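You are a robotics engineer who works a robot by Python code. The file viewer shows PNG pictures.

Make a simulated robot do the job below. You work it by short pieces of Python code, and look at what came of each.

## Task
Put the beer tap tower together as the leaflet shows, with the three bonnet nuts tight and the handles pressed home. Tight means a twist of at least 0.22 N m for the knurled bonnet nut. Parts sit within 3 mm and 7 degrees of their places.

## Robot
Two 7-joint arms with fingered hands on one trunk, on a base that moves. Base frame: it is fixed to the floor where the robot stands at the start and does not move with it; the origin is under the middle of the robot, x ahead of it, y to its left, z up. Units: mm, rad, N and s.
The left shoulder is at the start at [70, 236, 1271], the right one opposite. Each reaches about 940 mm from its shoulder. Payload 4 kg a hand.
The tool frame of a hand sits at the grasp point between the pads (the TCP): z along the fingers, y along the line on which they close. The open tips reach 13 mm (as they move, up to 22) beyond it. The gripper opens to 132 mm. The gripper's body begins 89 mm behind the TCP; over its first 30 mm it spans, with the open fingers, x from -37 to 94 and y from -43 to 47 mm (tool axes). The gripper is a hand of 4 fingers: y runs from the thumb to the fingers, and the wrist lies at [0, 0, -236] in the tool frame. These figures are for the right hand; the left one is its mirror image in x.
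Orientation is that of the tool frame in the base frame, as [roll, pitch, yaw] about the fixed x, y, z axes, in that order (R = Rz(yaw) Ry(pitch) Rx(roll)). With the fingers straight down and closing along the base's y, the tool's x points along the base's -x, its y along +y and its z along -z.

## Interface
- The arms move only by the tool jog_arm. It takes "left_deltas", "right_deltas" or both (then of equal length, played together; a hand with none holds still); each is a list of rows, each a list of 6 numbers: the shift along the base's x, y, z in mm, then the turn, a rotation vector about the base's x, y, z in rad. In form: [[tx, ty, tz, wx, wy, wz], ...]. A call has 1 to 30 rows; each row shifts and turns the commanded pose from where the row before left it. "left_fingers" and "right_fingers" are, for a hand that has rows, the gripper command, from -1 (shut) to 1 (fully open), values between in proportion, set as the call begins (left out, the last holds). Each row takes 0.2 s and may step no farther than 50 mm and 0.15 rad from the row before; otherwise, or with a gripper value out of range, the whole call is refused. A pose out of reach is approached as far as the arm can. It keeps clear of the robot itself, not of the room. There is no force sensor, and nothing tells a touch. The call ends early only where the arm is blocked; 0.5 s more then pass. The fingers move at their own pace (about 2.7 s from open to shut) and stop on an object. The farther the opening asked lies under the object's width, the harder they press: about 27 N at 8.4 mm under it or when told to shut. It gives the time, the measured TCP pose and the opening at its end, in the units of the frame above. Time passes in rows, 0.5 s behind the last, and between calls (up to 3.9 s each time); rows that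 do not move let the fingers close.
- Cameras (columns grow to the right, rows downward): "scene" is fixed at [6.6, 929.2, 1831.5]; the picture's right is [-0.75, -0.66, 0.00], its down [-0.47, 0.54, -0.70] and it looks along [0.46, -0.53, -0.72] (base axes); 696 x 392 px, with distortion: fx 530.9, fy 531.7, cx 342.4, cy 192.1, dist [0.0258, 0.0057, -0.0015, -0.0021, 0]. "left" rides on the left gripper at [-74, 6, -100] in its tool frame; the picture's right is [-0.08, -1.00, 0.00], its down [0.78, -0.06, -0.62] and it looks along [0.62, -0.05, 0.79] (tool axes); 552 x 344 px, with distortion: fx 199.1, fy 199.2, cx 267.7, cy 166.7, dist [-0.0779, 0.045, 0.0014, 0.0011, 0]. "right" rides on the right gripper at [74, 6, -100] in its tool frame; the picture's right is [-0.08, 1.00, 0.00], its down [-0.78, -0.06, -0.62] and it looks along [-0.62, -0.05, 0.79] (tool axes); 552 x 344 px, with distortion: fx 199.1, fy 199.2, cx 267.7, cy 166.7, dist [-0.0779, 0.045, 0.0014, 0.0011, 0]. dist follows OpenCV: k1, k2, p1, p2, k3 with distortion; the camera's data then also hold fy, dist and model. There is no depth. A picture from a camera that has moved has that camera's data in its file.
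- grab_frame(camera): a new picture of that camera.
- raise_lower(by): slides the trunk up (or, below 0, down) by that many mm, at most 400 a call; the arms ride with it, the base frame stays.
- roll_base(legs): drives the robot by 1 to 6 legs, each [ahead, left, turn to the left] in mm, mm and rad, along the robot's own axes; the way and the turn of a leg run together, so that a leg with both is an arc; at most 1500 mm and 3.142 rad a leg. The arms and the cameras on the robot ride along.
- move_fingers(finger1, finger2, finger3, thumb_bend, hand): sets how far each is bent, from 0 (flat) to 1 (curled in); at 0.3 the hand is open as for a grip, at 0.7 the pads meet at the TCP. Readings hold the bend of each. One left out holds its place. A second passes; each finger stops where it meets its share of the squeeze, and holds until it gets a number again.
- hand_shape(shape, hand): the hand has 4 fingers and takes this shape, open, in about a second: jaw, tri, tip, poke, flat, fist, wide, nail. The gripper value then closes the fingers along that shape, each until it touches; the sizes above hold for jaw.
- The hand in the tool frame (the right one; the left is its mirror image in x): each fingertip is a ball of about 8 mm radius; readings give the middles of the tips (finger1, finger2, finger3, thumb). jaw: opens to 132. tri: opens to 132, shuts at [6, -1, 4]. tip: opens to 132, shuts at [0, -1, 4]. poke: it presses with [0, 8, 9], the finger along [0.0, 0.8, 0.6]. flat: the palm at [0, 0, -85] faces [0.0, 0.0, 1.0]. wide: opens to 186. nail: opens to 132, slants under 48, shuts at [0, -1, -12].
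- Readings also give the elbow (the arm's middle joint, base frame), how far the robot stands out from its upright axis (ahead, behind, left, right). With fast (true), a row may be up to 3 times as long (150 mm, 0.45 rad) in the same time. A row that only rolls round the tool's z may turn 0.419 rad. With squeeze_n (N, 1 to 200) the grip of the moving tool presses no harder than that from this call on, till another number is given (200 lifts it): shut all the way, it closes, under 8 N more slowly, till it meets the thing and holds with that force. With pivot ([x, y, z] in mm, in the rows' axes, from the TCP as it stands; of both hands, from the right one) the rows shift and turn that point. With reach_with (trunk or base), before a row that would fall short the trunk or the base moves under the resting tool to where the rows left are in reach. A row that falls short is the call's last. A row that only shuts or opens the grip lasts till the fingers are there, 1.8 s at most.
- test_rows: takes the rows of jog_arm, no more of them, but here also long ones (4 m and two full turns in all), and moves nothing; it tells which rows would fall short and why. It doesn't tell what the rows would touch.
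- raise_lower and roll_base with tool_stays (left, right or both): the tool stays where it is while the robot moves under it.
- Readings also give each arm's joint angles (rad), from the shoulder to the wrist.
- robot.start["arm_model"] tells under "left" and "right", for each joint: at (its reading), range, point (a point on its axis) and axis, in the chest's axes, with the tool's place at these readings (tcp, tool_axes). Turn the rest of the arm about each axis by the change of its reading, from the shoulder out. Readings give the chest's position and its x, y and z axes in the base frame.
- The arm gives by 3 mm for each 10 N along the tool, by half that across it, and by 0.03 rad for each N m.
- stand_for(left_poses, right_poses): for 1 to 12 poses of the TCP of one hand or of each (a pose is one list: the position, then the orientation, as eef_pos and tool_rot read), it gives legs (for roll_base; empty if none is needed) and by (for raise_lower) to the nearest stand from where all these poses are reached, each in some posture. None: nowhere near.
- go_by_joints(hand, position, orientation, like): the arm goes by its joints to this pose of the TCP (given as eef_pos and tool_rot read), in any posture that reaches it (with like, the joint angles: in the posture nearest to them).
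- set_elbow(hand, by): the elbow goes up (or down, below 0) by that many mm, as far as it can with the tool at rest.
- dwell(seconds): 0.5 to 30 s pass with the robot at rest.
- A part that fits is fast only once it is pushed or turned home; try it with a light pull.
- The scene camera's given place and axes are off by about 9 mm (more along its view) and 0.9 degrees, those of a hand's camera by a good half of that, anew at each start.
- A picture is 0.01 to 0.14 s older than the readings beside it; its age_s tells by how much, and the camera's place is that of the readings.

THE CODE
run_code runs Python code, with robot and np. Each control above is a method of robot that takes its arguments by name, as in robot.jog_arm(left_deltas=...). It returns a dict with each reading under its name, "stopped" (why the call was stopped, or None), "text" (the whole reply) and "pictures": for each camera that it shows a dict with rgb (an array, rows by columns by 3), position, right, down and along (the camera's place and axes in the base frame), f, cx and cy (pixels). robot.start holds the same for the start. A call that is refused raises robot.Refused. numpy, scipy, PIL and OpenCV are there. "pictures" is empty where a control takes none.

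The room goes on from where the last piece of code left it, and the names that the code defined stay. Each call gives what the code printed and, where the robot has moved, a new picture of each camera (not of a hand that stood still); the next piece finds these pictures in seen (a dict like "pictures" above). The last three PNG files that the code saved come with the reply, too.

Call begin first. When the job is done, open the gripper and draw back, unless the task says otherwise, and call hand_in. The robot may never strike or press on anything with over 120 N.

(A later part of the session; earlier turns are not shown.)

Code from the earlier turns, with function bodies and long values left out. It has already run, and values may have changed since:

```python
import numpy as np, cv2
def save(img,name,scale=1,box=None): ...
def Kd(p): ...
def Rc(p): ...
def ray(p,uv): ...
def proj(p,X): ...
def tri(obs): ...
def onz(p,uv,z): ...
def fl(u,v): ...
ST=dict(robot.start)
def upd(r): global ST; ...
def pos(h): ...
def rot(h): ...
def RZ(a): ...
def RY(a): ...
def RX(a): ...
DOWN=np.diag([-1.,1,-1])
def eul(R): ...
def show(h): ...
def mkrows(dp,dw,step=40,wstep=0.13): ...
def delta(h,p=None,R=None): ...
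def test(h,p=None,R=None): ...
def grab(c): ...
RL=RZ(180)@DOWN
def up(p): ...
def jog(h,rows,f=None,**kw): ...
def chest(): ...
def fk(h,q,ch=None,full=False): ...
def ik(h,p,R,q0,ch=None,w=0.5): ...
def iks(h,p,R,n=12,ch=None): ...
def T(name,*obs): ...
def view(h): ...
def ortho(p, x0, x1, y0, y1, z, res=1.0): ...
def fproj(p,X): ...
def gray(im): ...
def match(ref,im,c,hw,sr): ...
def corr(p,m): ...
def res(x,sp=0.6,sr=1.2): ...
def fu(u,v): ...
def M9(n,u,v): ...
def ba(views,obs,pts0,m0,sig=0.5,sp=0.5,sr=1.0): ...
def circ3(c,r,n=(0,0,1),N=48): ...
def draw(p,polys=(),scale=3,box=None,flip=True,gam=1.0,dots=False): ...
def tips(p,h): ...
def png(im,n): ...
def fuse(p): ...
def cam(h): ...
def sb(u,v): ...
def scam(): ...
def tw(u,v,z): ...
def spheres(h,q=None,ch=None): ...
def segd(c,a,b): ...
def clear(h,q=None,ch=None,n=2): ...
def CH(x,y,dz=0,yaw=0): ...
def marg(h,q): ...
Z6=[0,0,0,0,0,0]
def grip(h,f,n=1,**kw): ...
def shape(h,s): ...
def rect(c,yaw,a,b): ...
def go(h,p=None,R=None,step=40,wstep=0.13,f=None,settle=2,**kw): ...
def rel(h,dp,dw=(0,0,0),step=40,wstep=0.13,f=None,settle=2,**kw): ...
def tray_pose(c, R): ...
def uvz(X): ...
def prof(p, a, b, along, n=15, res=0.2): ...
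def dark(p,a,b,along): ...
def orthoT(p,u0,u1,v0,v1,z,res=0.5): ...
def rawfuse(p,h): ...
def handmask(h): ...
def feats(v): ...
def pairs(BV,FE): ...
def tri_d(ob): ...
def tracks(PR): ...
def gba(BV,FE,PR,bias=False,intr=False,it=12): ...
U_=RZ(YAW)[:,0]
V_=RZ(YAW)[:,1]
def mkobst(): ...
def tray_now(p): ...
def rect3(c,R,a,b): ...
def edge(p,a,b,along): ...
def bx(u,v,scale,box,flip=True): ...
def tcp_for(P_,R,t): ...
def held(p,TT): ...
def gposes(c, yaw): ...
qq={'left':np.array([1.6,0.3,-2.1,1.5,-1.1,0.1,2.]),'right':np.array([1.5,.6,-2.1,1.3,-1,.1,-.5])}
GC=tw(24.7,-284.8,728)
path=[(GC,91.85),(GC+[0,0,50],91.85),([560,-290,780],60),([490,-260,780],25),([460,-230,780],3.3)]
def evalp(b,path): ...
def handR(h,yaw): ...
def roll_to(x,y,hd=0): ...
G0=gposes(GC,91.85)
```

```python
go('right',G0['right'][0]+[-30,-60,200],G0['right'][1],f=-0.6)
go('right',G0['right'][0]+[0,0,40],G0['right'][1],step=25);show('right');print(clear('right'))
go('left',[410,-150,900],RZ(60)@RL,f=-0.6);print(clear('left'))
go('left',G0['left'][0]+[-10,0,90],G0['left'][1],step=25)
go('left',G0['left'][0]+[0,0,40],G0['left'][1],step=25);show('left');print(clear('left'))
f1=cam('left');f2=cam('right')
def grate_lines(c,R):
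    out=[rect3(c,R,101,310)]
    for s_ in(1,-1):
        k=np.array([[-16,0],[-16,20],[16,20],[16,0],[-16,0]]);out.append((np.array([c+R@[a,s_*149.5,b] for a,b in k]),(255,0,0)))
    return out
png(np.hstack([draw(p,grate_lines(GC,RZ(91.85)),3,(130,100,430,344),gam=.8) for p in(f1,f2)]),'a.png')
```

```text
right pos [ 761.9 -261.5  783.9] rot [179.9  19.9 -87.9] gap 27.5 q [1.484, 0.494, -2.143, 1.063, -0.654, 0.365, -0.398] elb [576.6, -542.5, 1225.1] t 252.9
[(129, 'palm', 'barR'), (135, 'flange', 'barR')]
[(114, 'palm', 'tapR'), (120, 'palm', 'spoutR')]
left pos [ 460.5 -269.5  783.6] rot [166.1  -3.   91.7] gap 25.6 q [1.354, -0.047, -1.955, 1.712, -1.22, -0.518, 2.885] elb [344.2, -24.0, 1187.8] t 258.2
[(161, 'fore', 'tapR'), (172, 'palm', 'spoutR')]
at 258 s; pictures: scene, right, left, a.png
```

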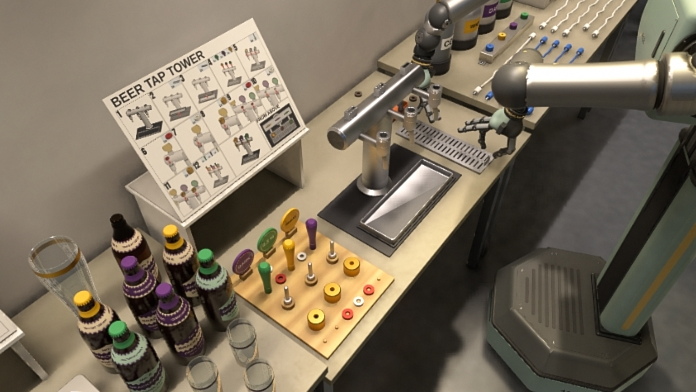

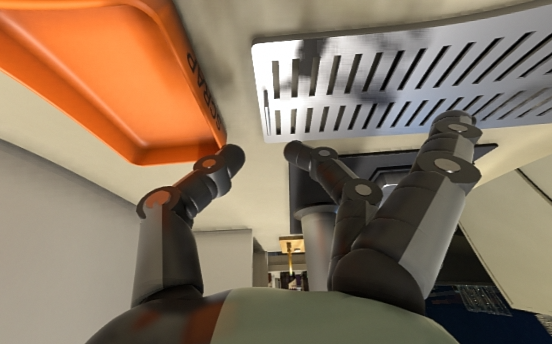

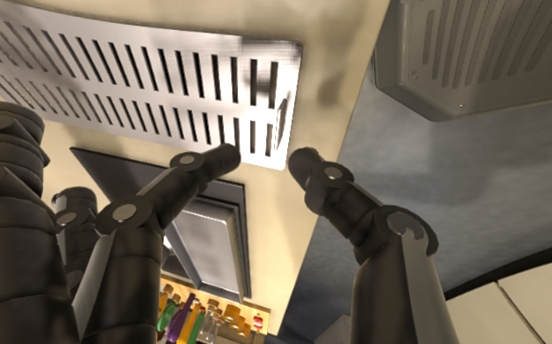

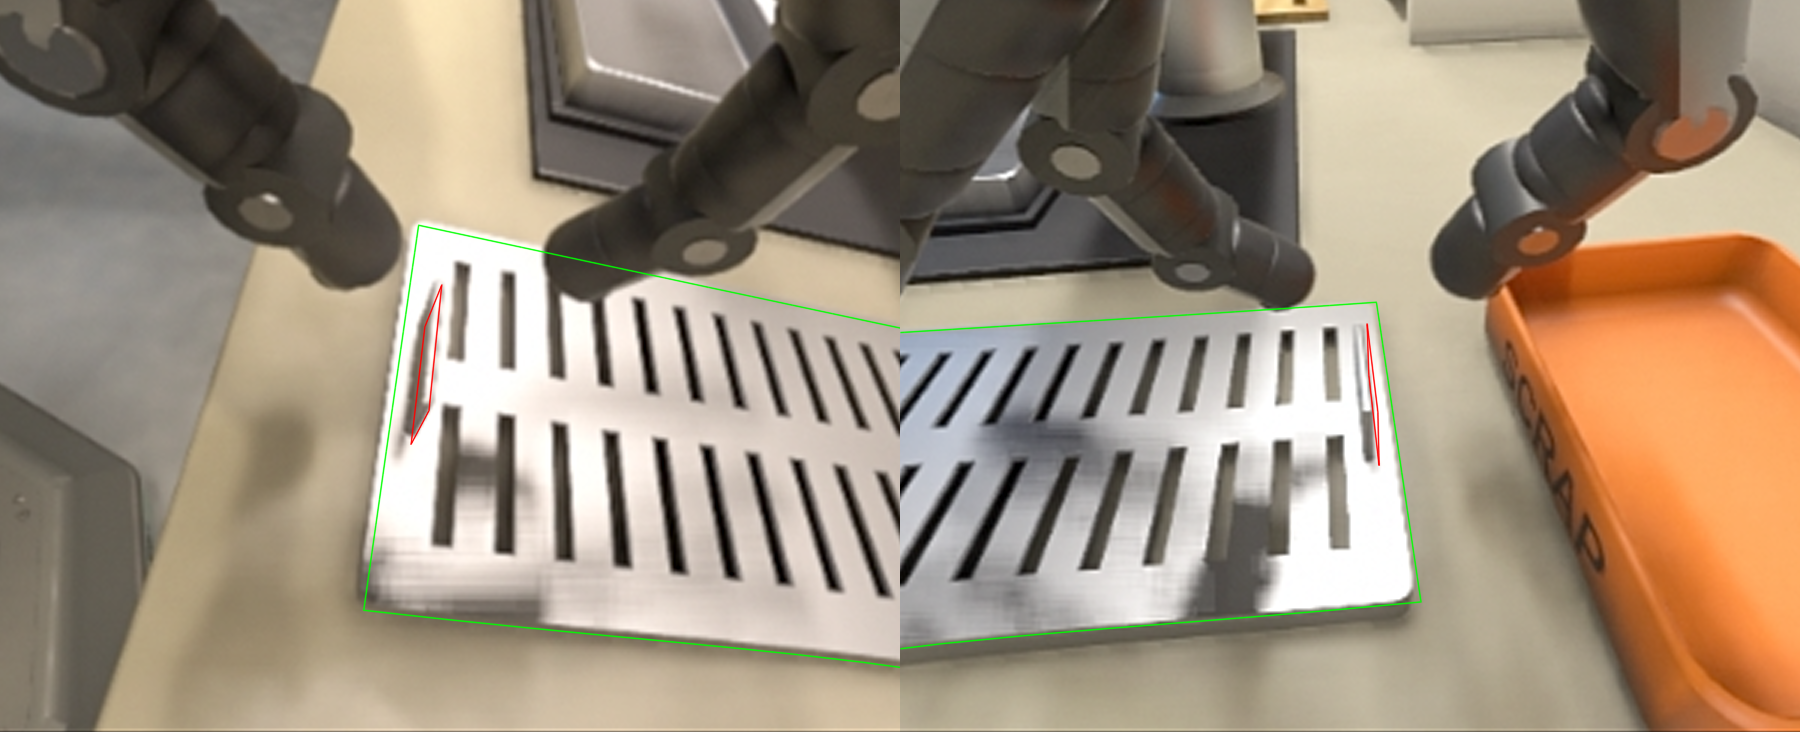

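```python
def go2(T_,step=20,wstep=.08,settle=2,fl_=None,fr_=None,**kw):
    D={h:delta(h,*T_[h]) for h in('left','right')}
    n=int(max([1]+[np.ceil(np.linalg.norm(d[0])/step) for d in D.values()]+[np.ceil(np.linalg.norm(d[1])/wstep) for d in D.values()]))
    rows={h:[list(map(float,np.r_[D[h][0],D[h][1]]/n))]*n+[Z6]*settle for h in D}
    return jog2(rows,fl_,fr_,**kw)
def jog2(rows,fl_=None,fr_=None,**kw):
    for i in range(0,len(rows['left']),30):
        a=dict(left_deltas=rows['left'][i:i+30],right_deltas=rows['right'][i:i+30])
        if fl_ is not None:a['left_fingers']=fl_
        if fr_ is not None:a['right_fingers']=fr_
        r=upd(robot.jog_arm(**a,**kw))
        extra=[l for l in r['text'].split('\n') if not l.startswith(('t:','left_','right_','trunk travel','robot x','stands out','chest ','left joints allow','right joints allow'))]
        if extra: print('NOTE:',extra);break
        if r.get('stopped'): break
    return r
GC=GC+[-2.2,0.3,0];G0=gposes(GC,91.85)
go2({h:(G0[h][0]+[0,0,18],G0[h][1]) for h in G0},step=10,fl_=-0.73,fr_=-0.73)
go2(G0,step=5);show('left');show('right');print(G0['left'][0],G0['right'][0])
f1=cam('left');f2=cam('right')
jog2({'left':[Z6]*4,'right':[Z6]*4},-1,-1,squeeze_n=20);show('left');show('right')
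f3=cam('left');f4=cam('right')
png(np.vstack([np.hstack([draw(p,grate_lines(GC,RZ(91.85)),4,(190,140,390,260),gam=.8) for p in pp]) for pp in((f1,f2),(f3,f4))]),'a.png')
```

```text
left pos [ 461.1 -268.4  746.5] rot [166.1  -3.   91.8] gap 18.2 q [1.306, -0.054, -2.012, 1.648, -1.136, -0.548, 2.824] elb [341.9, -28.1, 1165.1] t 261.2
right pos [ 760.3 -259.9  744. ] rot [-180.    20.2  -88.2] gap 17.9 q [1.407, 0.445, -2.176, 0.974, -0.576, 0.377, -0.387] elb [571.8, -527.4, 1201.2] t 261.2
[ 459.9 -269.7  745.7] [ 758.8 -261.2  745.4]
left pos [ 461.5 -268.5  746. ] rot [166.1  -3.   91.8] gap 0.5 q [1.306, -0.056, -2.014, 1.646, -1.136, -0.546, 2.824] elb [341.9, -28.1, 1165.1] t 263.1
right pos [ 759.9 -259.9  743.6] rot [179.9  20.2 -88.2] gap 0.0 q [1.407, 0.445, -2.176, 0.974, -0.578, 0.377, -0.387] elb [571.8, -527.4, 1201.2] t 263.1
at 263 s; pictures: scene, right, left, a.png
```

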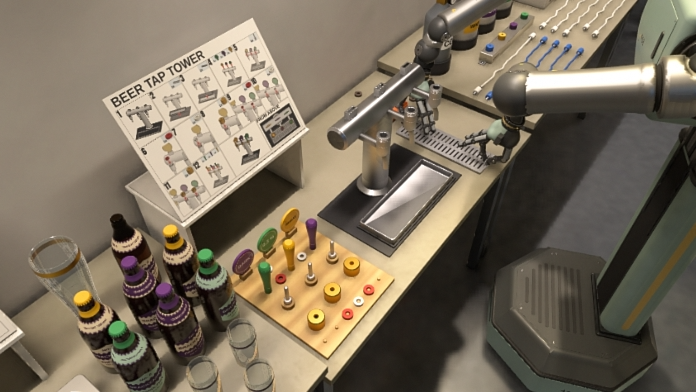

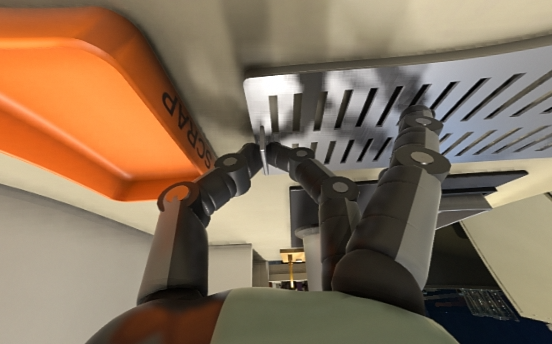

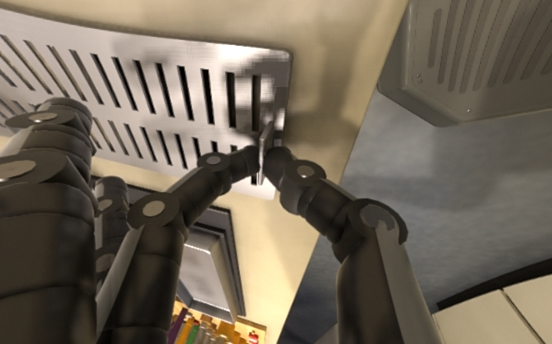

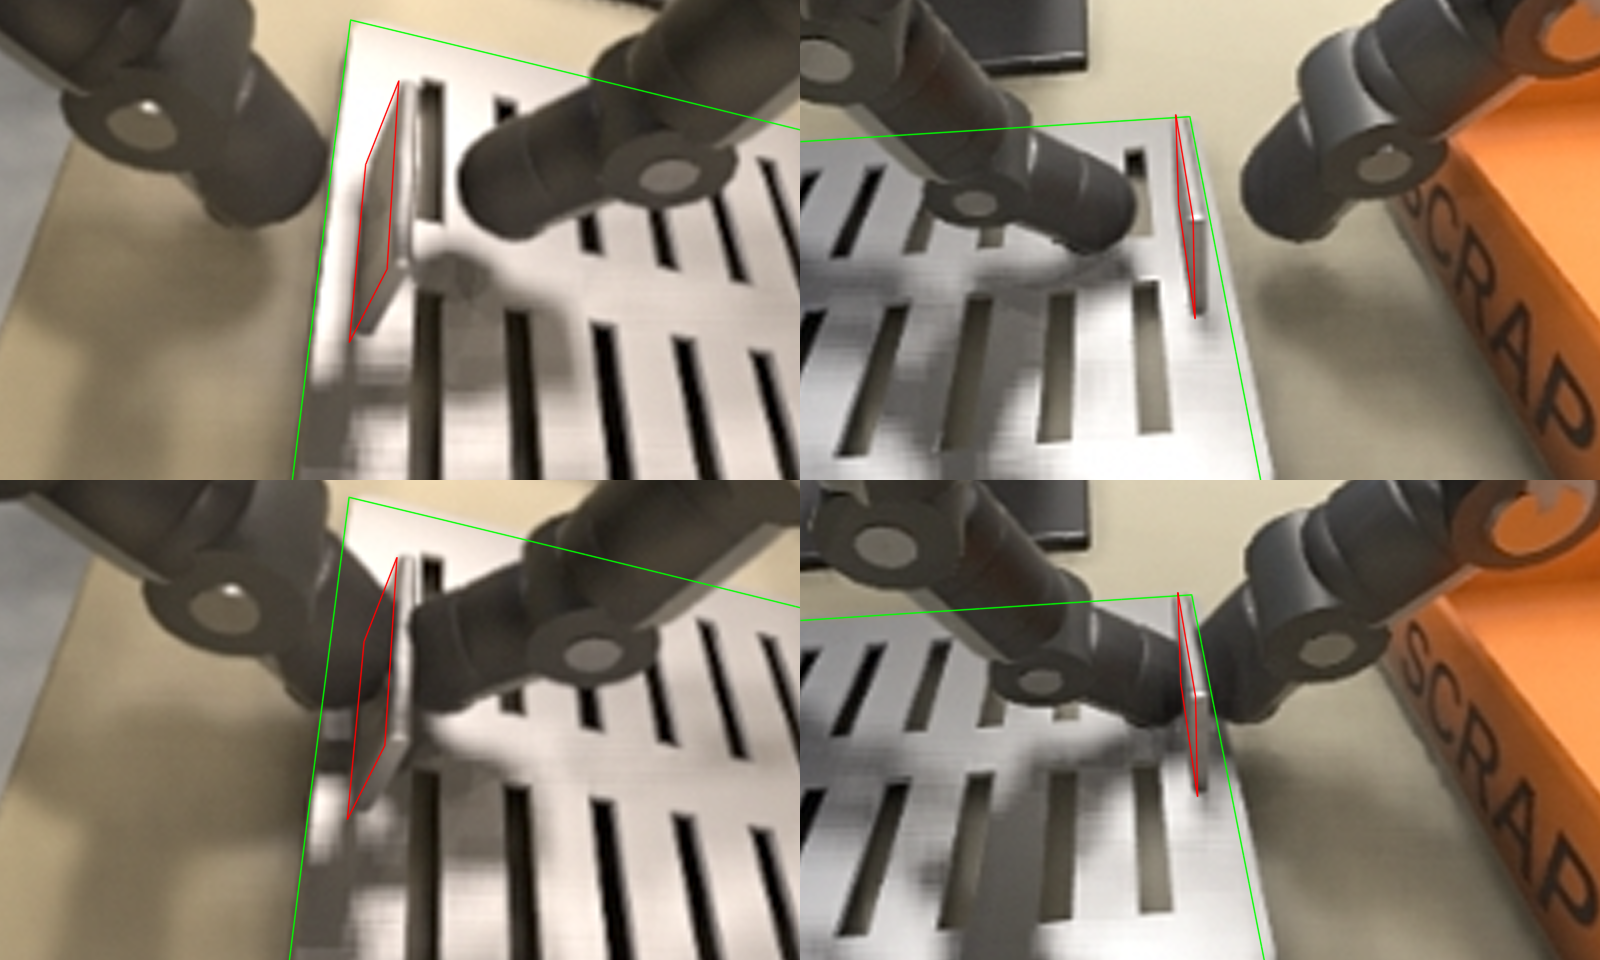

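```python
GC=GC+[1.5,0,0]
GS={'c':GC.copy(),'yaw':91.85}
OFF={h:RZ(-91.85)@(p['tp']-GC) for h,p in(('left',f3),('right',f4))}
GT={h:(p['tR'].T@(GC-p['tp']),p['tR'].T@RZ(91.85)) for h,p in(('left',f3),('right',f4))}
def carry(c,yaw,step=10,astep=3,settle=2):
    c=np.array(c,float);n=int(max(1,np.ceil(np.linalg.norm(c-GS['c'])/step),np.ceil(abs(yaw-GS['yaw'])/astep)))
    s_=np.linspace(0,1,n+1)
    rows={}
    for h in OFF:
        P_=[GS['c']+(c-GS['c'])*t+RZ(GS['yaw']+(yaw-GS['yaw'])*t)@OFF[h] for t in s_]
        rows[h]=[list(map(float,np.r_[P_[i+1]-P_[i],0,0,np.radians(yaw-GS['yaw'])/n])) for i in range(n)]+[Z6]*settle
    r=jog2(rows);GS['c']=c;GS['yaw']=yaw
    print('dist',round(np.linalg.norm(pos('left')-pos('right')),1),'gaps',ST['left_finger_gap'],ST['right_finger_gap'],clear('left',n=1),clear('right',n=1));return r
def gview(scale=2.5,box=(100,60,460,300)):
    ps=[cam('left'),cam('right')]
    png(np.hstack([draw(p,grate_lines(*held(p,GT[p['h']])),scale,box,gam=.8) for p in ps]),'a.png');return ps
carry(GC+[0,0,22],91.85,step=4)
ps=gview()
```

```text
dist 300.1 gaps 0.6 0.0 [(156, 'fore', 'tapR')] [(136, 'palm', 'barR')]
at 265 s; pictures: scene, right, left, a.png
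```

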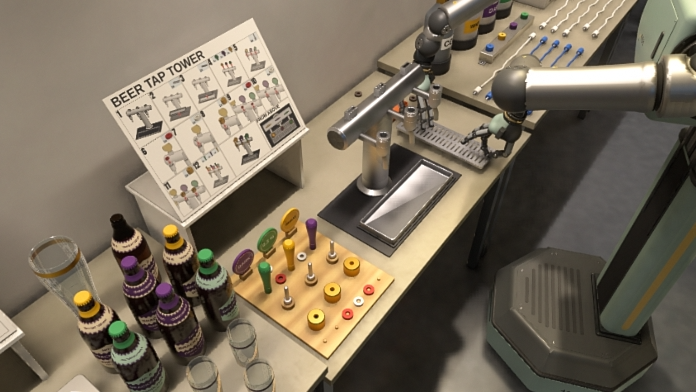

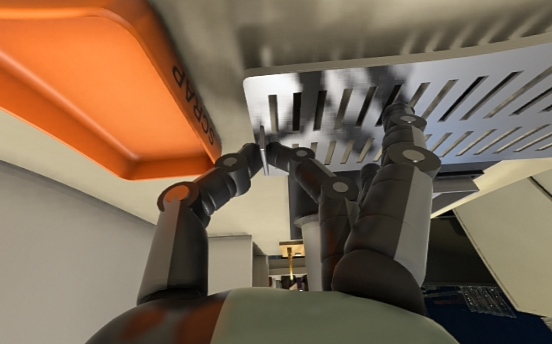

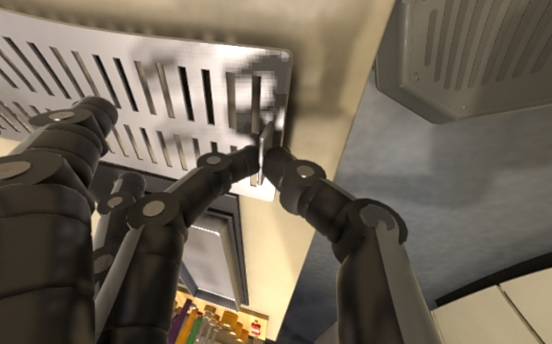

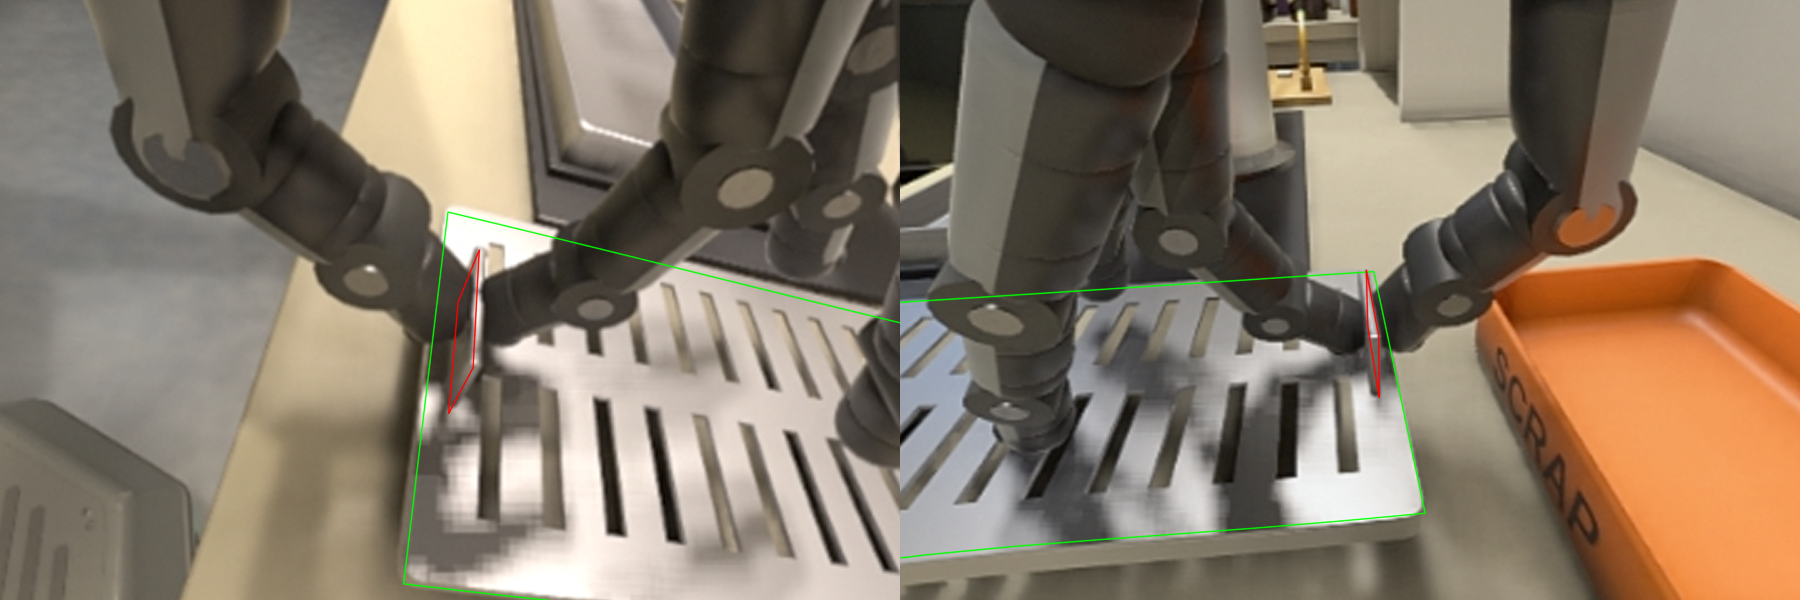

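```python
print(ST['left_fingertips'],ST['right_fingertips'])
carry(GC+[0,0,65],91.85,step=8)
carry([545,-280,795],62)
carry([440,-195,795],29.6)
show('left');show('right')
ps=gview()
```

```text
[[-23.5, 79.8, 3.0], [0.5, 6.5, 5.0], [22.3, 79.7, 3.0], [0.3, -7.0, 2.2]] [[22.9, 82.3, 1.9], [0.2, 5.2, 4.9], [-23.5, 78.5, 4.2], [0.3, -7.7, 2.7]]
dist 299.6 gaps 0.6 0.0 [(166, 'palm', 'spoutR')] [(115, 'palm', 'barR')]
dist 299.1 gaps 1.0 0.0 [(154, 'palm', 'spoutR')] [(177, 'palm', 'barR')]
dist 300.4 gaps 0.6 0.0 [(169, 'palm', 'spoutM')] [(204, 'palm', 'spoutR')]
left pos [365.2 -62.2 814.5] rot [166.   -2.9  30.1] gap 0.6 q [1.574, 0.784, -2.157, 2.11, -0.796, -0.265, 1.239] elb [156.9, 185.0, 1258.6] t 272.7
right pos [ 513.4 -323.5  812.5] rot [ 179.9   20.2 -150.3] gap 0.0 q [1.431, 0.651, -2.028, 2.185, -1.105, -0.747, 1.382] elb [576.0, -596.4, 1221.7] t 272.7
at 273 s; pictures: scene, right, left, a.png
```

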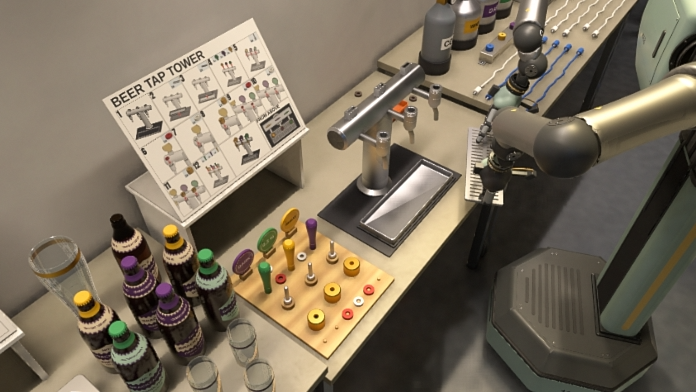

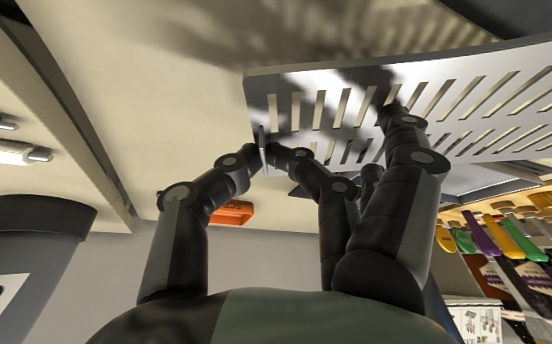

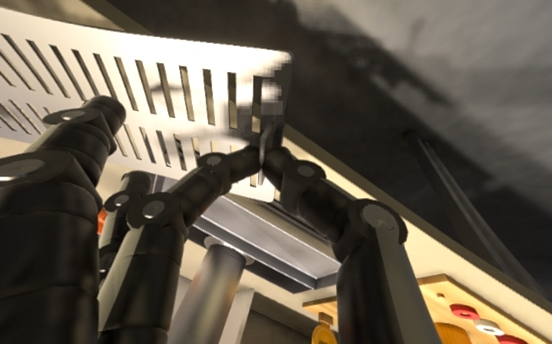

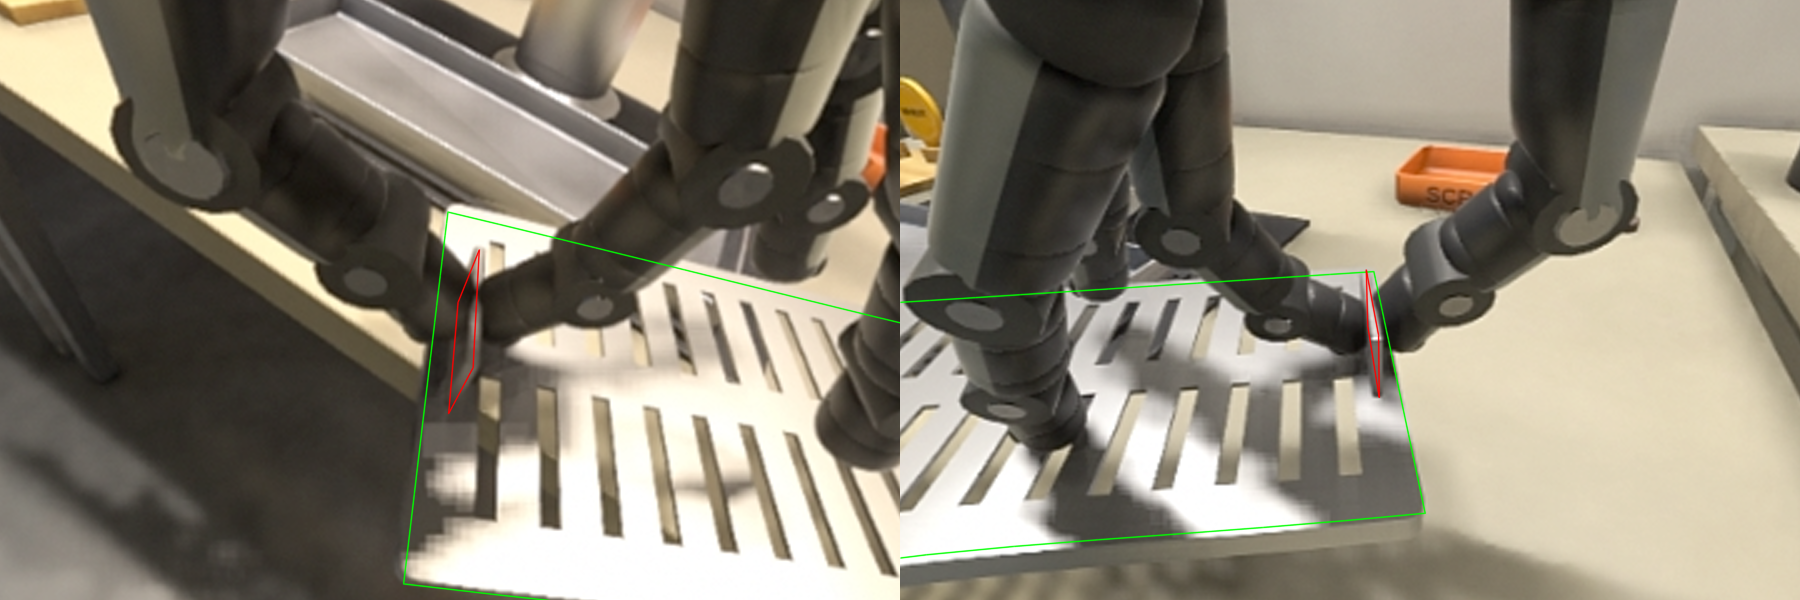

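```python
hd=np.degrees(ST['robot x, y, heading'][2]);dzc=ST['chest position'][2]-1271
for b in[(62,-378,dzc,hd),(45,-190,dzc,hd),(30,0,dzc,hd),(30,0,dzc,hd/2),(30,0,dzc,0)]:
    print(b[:2],clear('left',ch=CH(*b),n=1),clear('right',ch=CH(*b),n=1),fk('left',ST['left_joint angles'],CH(*b))[0],fk('right',ST['right_joint angles'],CH(*b))[0])
roll_to(30,0,0)
show('left');show('right');print(ST['left_fingertips'],ST['right_fingertips'])
ps=gview()
for p in ps:
    c,R=held(p,GT[p['h']]);print(uvz(c),np.degrees(eul(R)))
```

```text
(62, -378) [(170, 'palm', 'spoutM')] [(208, 'palm', 'spoutR')] [363.2 -69.6 816.3] [ 510.4 -330.   816. ]
(45, -190) [(169, 'palm', 'spoutL')] [(67, 'palm', 'spoutR')] [346.2 118.4 816.3] [ 493.4 -142.   816. ]
(30, 0) [(251, 'palm', 'spoutL')] [(62, 'palm', 'spoutM')] [331.2 308.4 816.3] [478.4  48.  816. ]
(30, 0) [(155, 'palm', 'spoutL')] [(77, 'palm', 'spoutR')] [393.3 233.1 816.3] [477.7 -53.9 816. ]
(30, 0) [(75, 'palm', 'spoutL')] [(105, 'palm', 'spoutR')] [436.8 145.6 816.3] [ 454. -153.  816.]
base [30.7, -0.6, 0.025]
left pos [430.9 158.7 813.4] rot [166.   -2.9   5.2] gap 0.6 q [1.574, 0.784, -2.157, 2.112, -0.796, -0.265, 1.241] elb [352.8, 472.2, 1258.9] t 276.6
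right pos [ 456.5 -140.   813.4] rot [-180.    20.2 -175.3] gap 0.0 q [1.431, 0.653, -2.028, 2.183, -1.101, -0.745, 1.379] elb [394.1, -411.3, 1222.9] t 276.6
[[-22.9, 78.9, 3.3], [0.5, 6.5, 5.0], [22.9, 77.8, 3.8], [0.3, -7.0, 2.2]] [[22.7, 79.3, 2.9], [0.2, 5.2, 4.9], [-23.5, 78.5, 4.2], [-0.7, -8.1, 3.3]]
[-127.1   -2.   795.6] [-0.1  0.2  5.3]
[-125.9   -1.8  797.6] [-0.1  0.1  4.7]
at 277 s; pictures: scene, right, left, a.png
```

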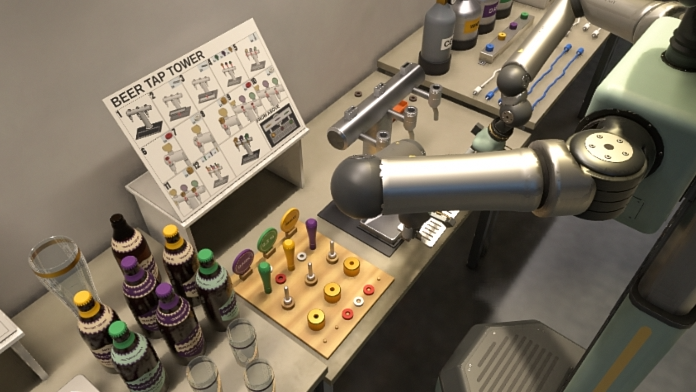

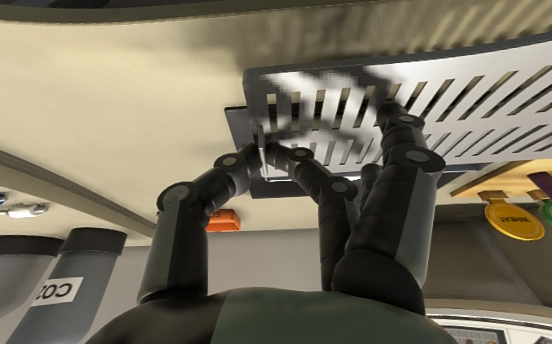

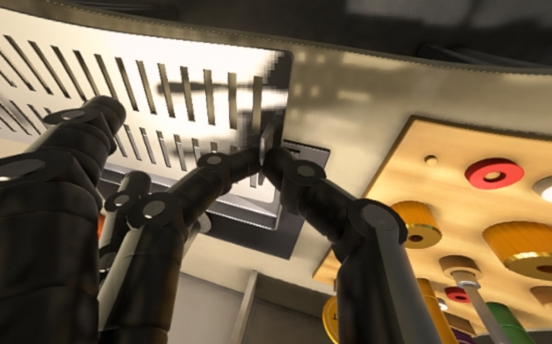

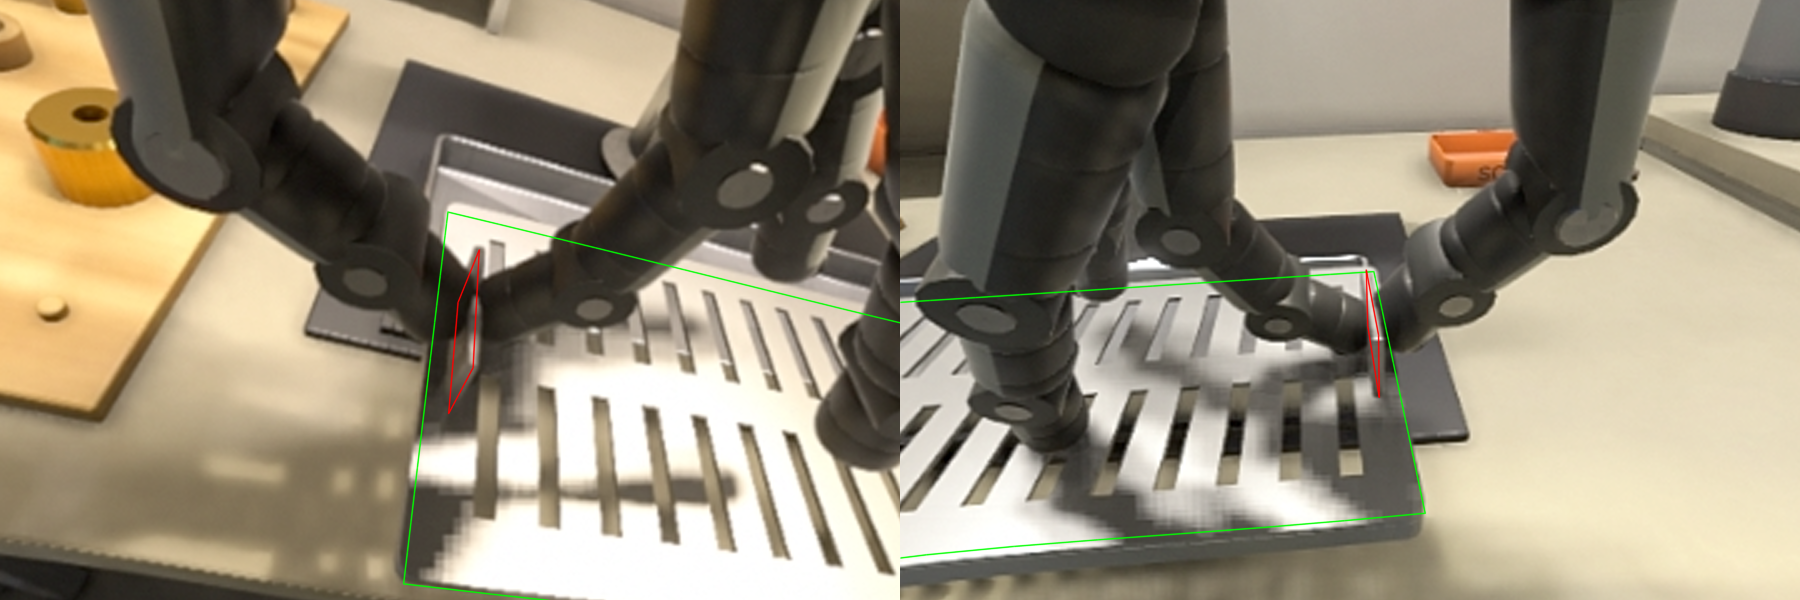

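```python
GS['c']=tw(-126.5,-1.9,796.6);GS['yaw']=5.0
carry(tw(-100,0.7,764),3.3,step=8)
carry(tw(-21.5,0.7,763),3.3,step=8)
def gview(scale=4,box=(170,110,400,290)):
    ps=[cam('left'),cam('right')]
    png(np.hstack([draw(p,grate_lines(*held(p,GT[p['h']]))[:1]+[(rect(tw(-21.5,.7,749),3.3,104,315),(0,255,255))],scale,box,gam=.8) for p in ps]),'a.png')
    for p in ps:
        c,R=held(p,GT[p['h']]);s_=1 if p['h']=='left' else -1;print(p['h'],uvz(c+R[:,1]*s_*150),np.degrees(eul(R)))
    return ps
ps=gview()
```

```text
dist 298.6 gaps 0.5 0.0 [(63, 'palm', 'spoutL')] [(90, 'palm', 'spoutR')]
dist 299.1 gaps 0.5 0.0 [(15, 'palm', 'spoutL')] [(20, 'palm', 'spoutR')]
left [-23.1 149.6 763.2] [-0.   0.4  3.7]
right [ -22.2 -151.   764. ] [-0.1  0.1  3.4]
at 282 s; pictures: scene, right, left, a.png
```

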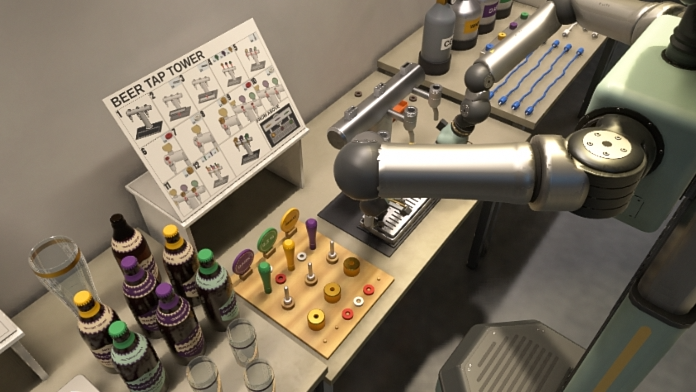

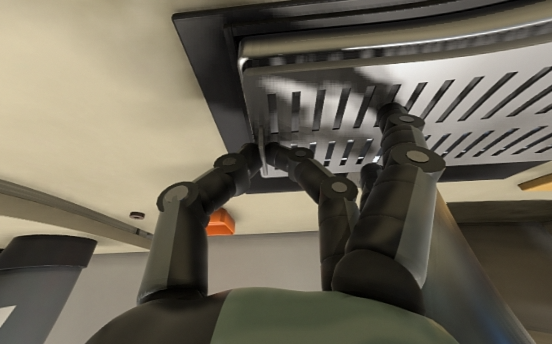

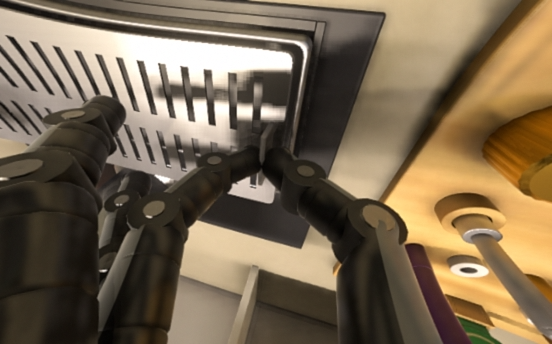

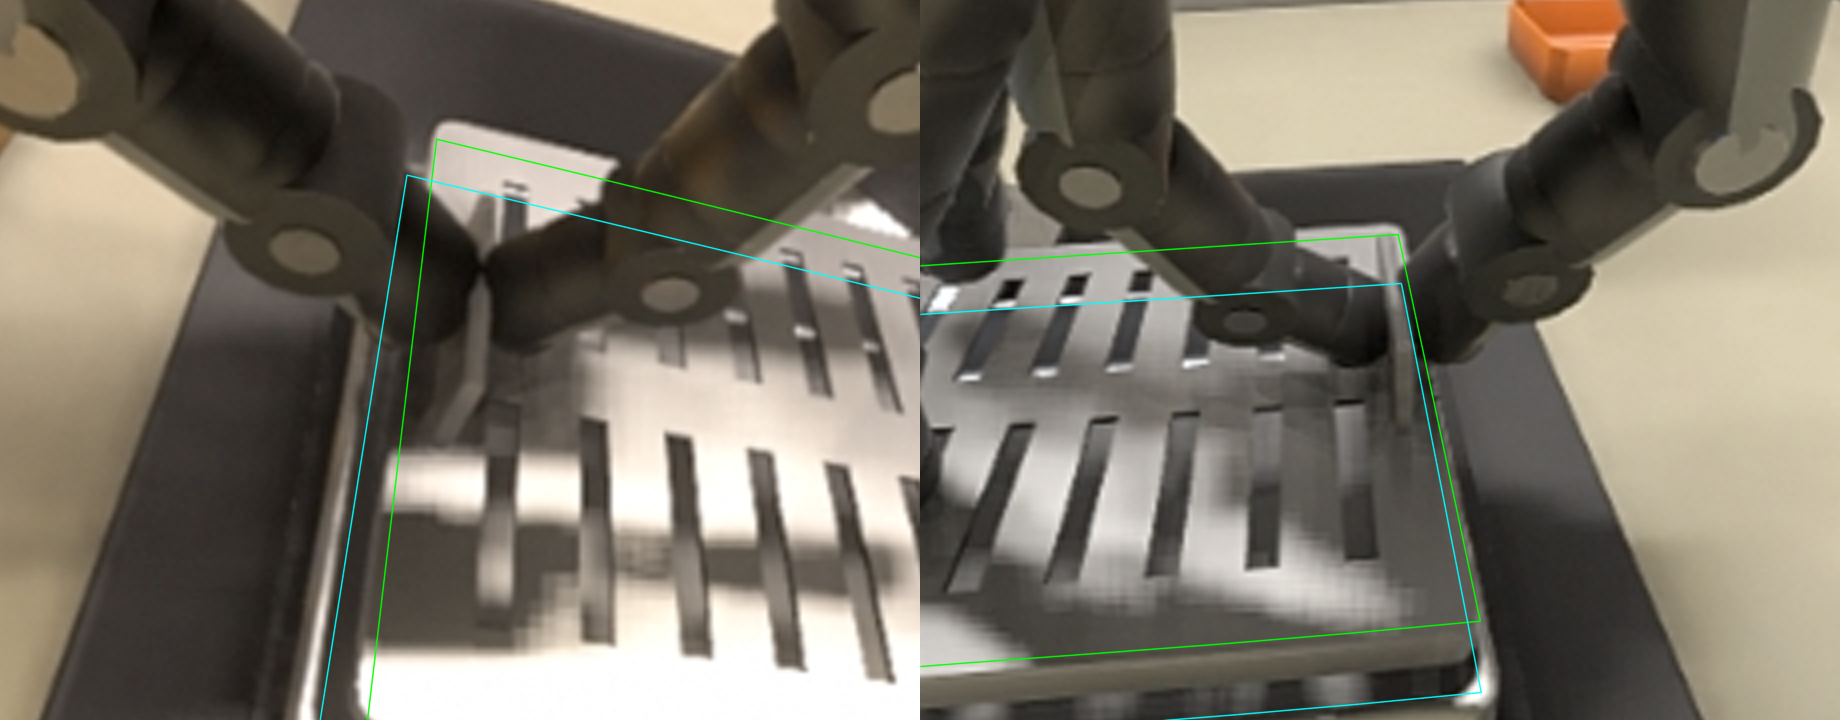

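```python
carry(GS['c']+U_*1.0+V_*1.2,3.15,step=2)
for dz in(-8,-6):
    carry(GS['c']+[0,0,dz],3.15,step=1.5)
    ps=gview(3,(150,90,420,344))
```

```text
dist 297.8 gaps 0.5 0.0 [(15, 'palm', 'spoutL')] [(18, 'palm', 'spoutR')]
dist 298.5 gaps 0.5 0.0 [(19, 'palm', 'spoutL')] [(22, 'palm', 'spoutR')]
left [-22.7 150.5 755.2] [0.1 0.3 3.7]
right [ -21.6 -149.9  756.7] [0.  0.1 2.8]
dist 299.2 gaps 0.5 0.0 [(22, 'palm', 'spoutL')] [(26, 'palm', 'spoutR')]
left [-22.1 151.2 748.5] [0.  0.4 3.7]
right [ -20.5 -149.3  750.5] [0.  0.2 2.8]
at 285 s; pictures: scene, right, left, a.png
```

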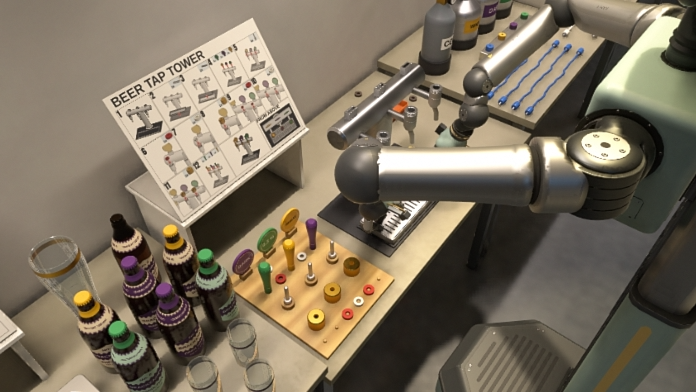

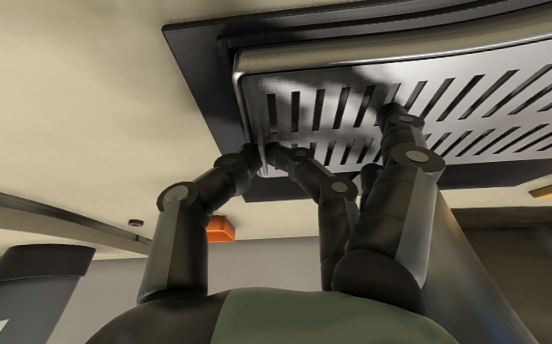

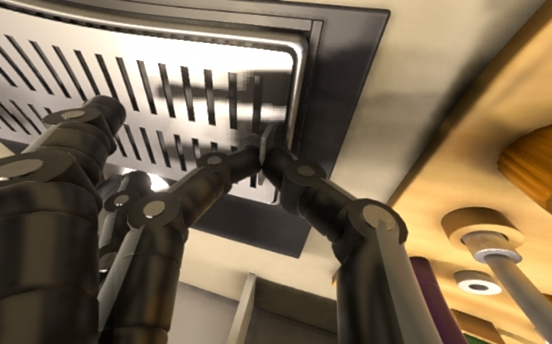

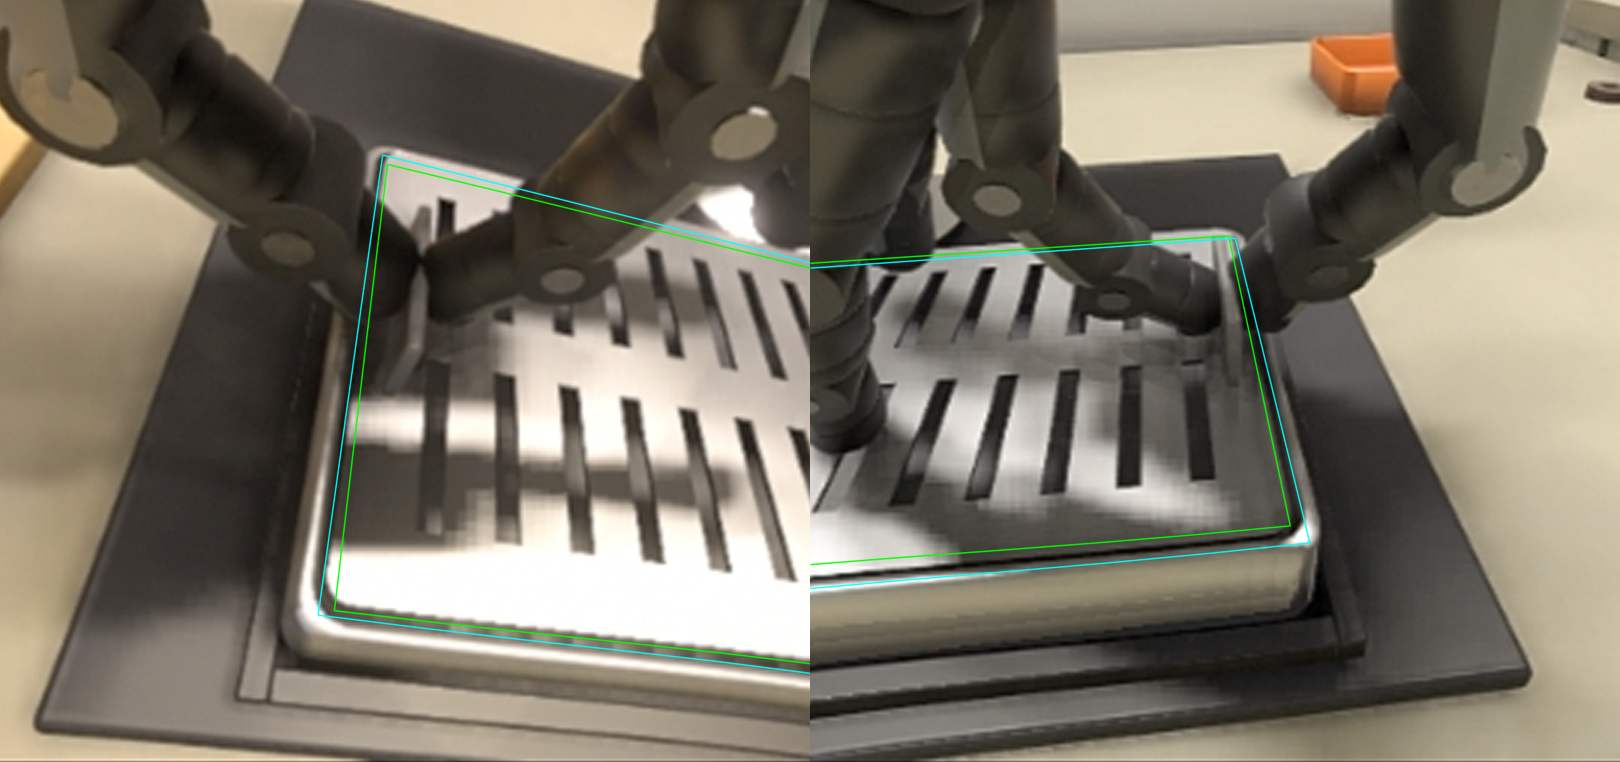

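```python
carry(GS['c']+[0,0,-4],3.15,step=1.5);ps=gview(3,(150,90,420,344))
jog2({'left':[Z6]*3,'right':[Z6]*3},-0.78,-0.78)
jog2({'left':[[-2,1,6,0,0,0]]*5+[[-12,3,6,0,0,0]]*4+[Z6],'right':[[-2,-1,6,0,0,0]]*5+[[-12,-3,6,0,0,0]]*4+[Z6]})
print(clear('left'),clear('right'))
g1_=cam('left');g2_=cam('right')
png(np.hstack([draw(p,[(rect(tw(-21.5,.7,749),3.3,104,315),(0,255,255)),rect(tw(-21.5,.7,734),3.3,101,310)],3,(130,100,430,320),gam=.8) for p in(g1_,g2_)]),'a.png')
```

```text
dist 298.8 gaps 0.5 0.0 [(23, 'palm', 'spoutL')] [(27, 'palm', 'spoutR')]
left [-21.8 151.3 746.2] [0.  0.3 3.7]
right [ -21.3 -149.5  749.3] [0.  0.1 2.9]
[(51, 'palm', 'spoutL'), (60, 'palm', 'tapL')] [(63, 'palm', 'spoutR'), (79, 'palm', 'tapR')]
at 291 s; pictures: scene, right, left, a.png
```

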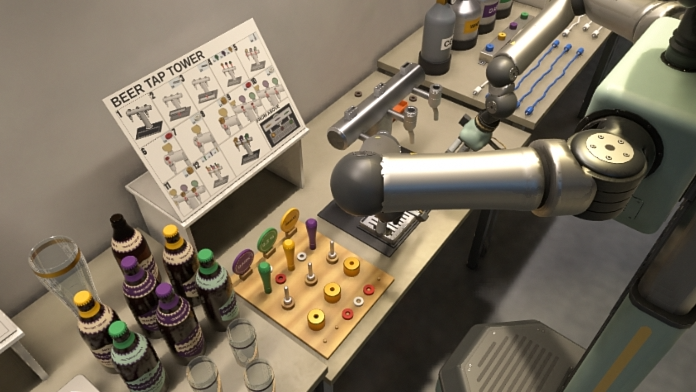

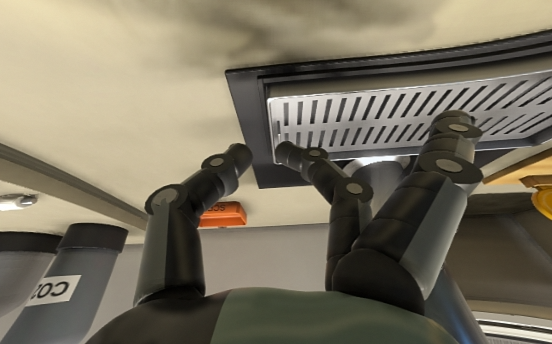

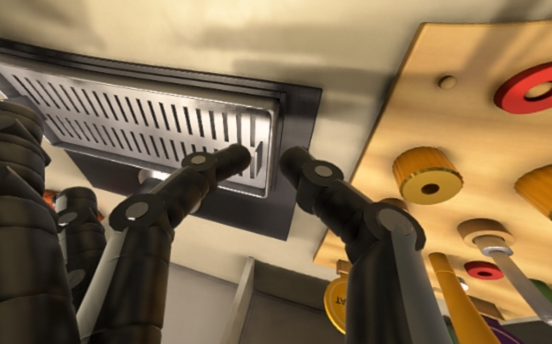

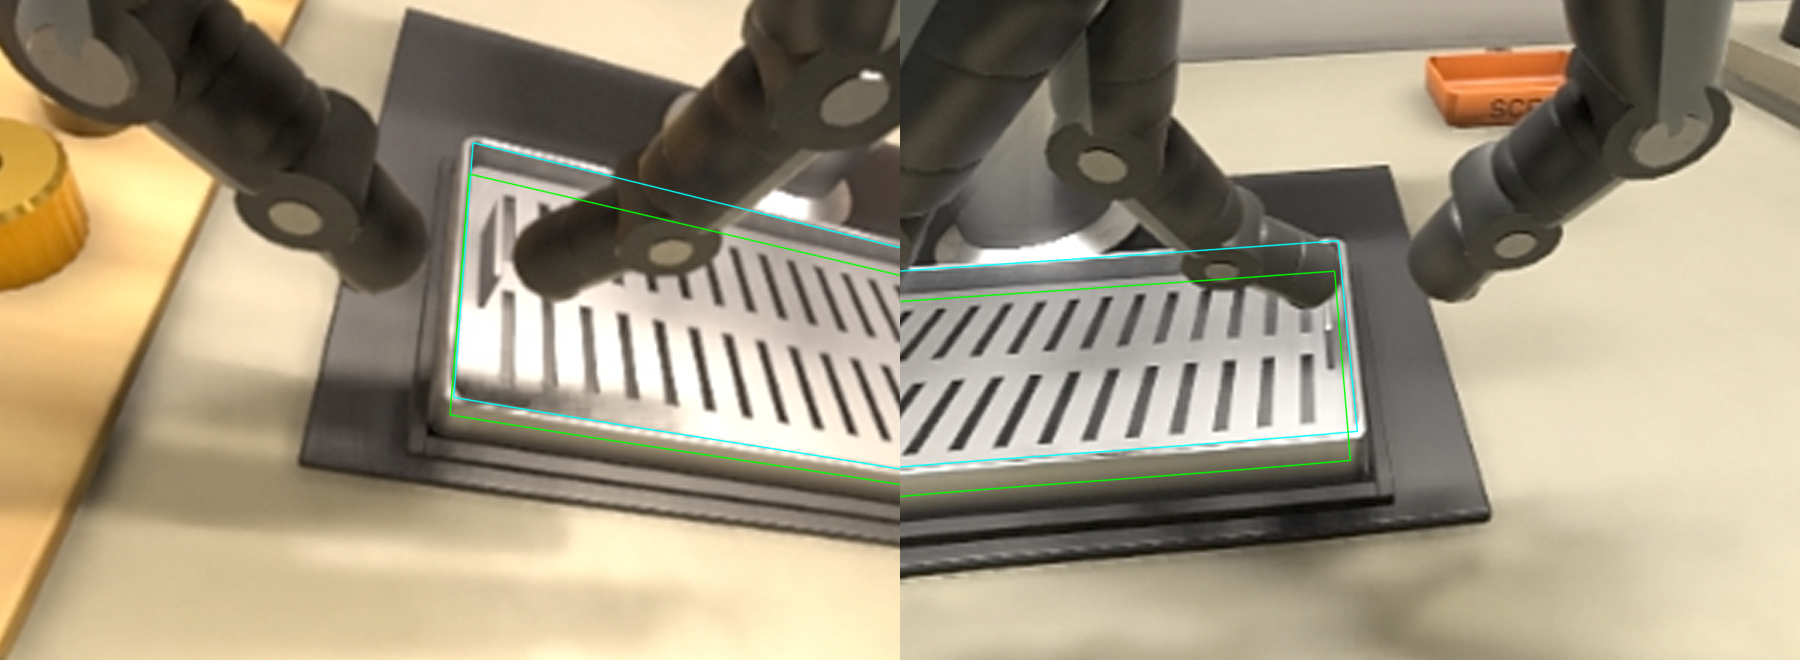

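```python
go('right',[450,-250,900],DOWN);go('left',[460,260,900],RL)
shape('left','jaw');shape('right','jaw')
go('right',[450,-280,1100],DOWN)
go('left',[640,400,930],RZ(3)@RL);h1=cam('left');print(clear('left'))
go('left',[690,370,900],RZ(-80)@RL);h2=cam('left');print(clear('left'));show('left')
png(draw(h1,scale=5,box=(150,80,430,290)),'a.png');png(draw(h2,scale=5,box=(150,110,430,344)),'b.png')
```

```text
[(121, 'palm', 'barL'), (143, 'palm', 'bar')]
[(94, 'palm', 'barL'), (110, 'flange', 'barL')]
left pos [690.2 370.8 902.1] rot [-179.9    0.1  -79.9] gap 131.7 q [1.723, 0.487, -2.234, 0.935, -1.148, 0.447, -0.918] elb [408.1, 390.2, 1298.0] t 301.9
at 302 s; pictures: scene, right, left, a.png, b.png
```

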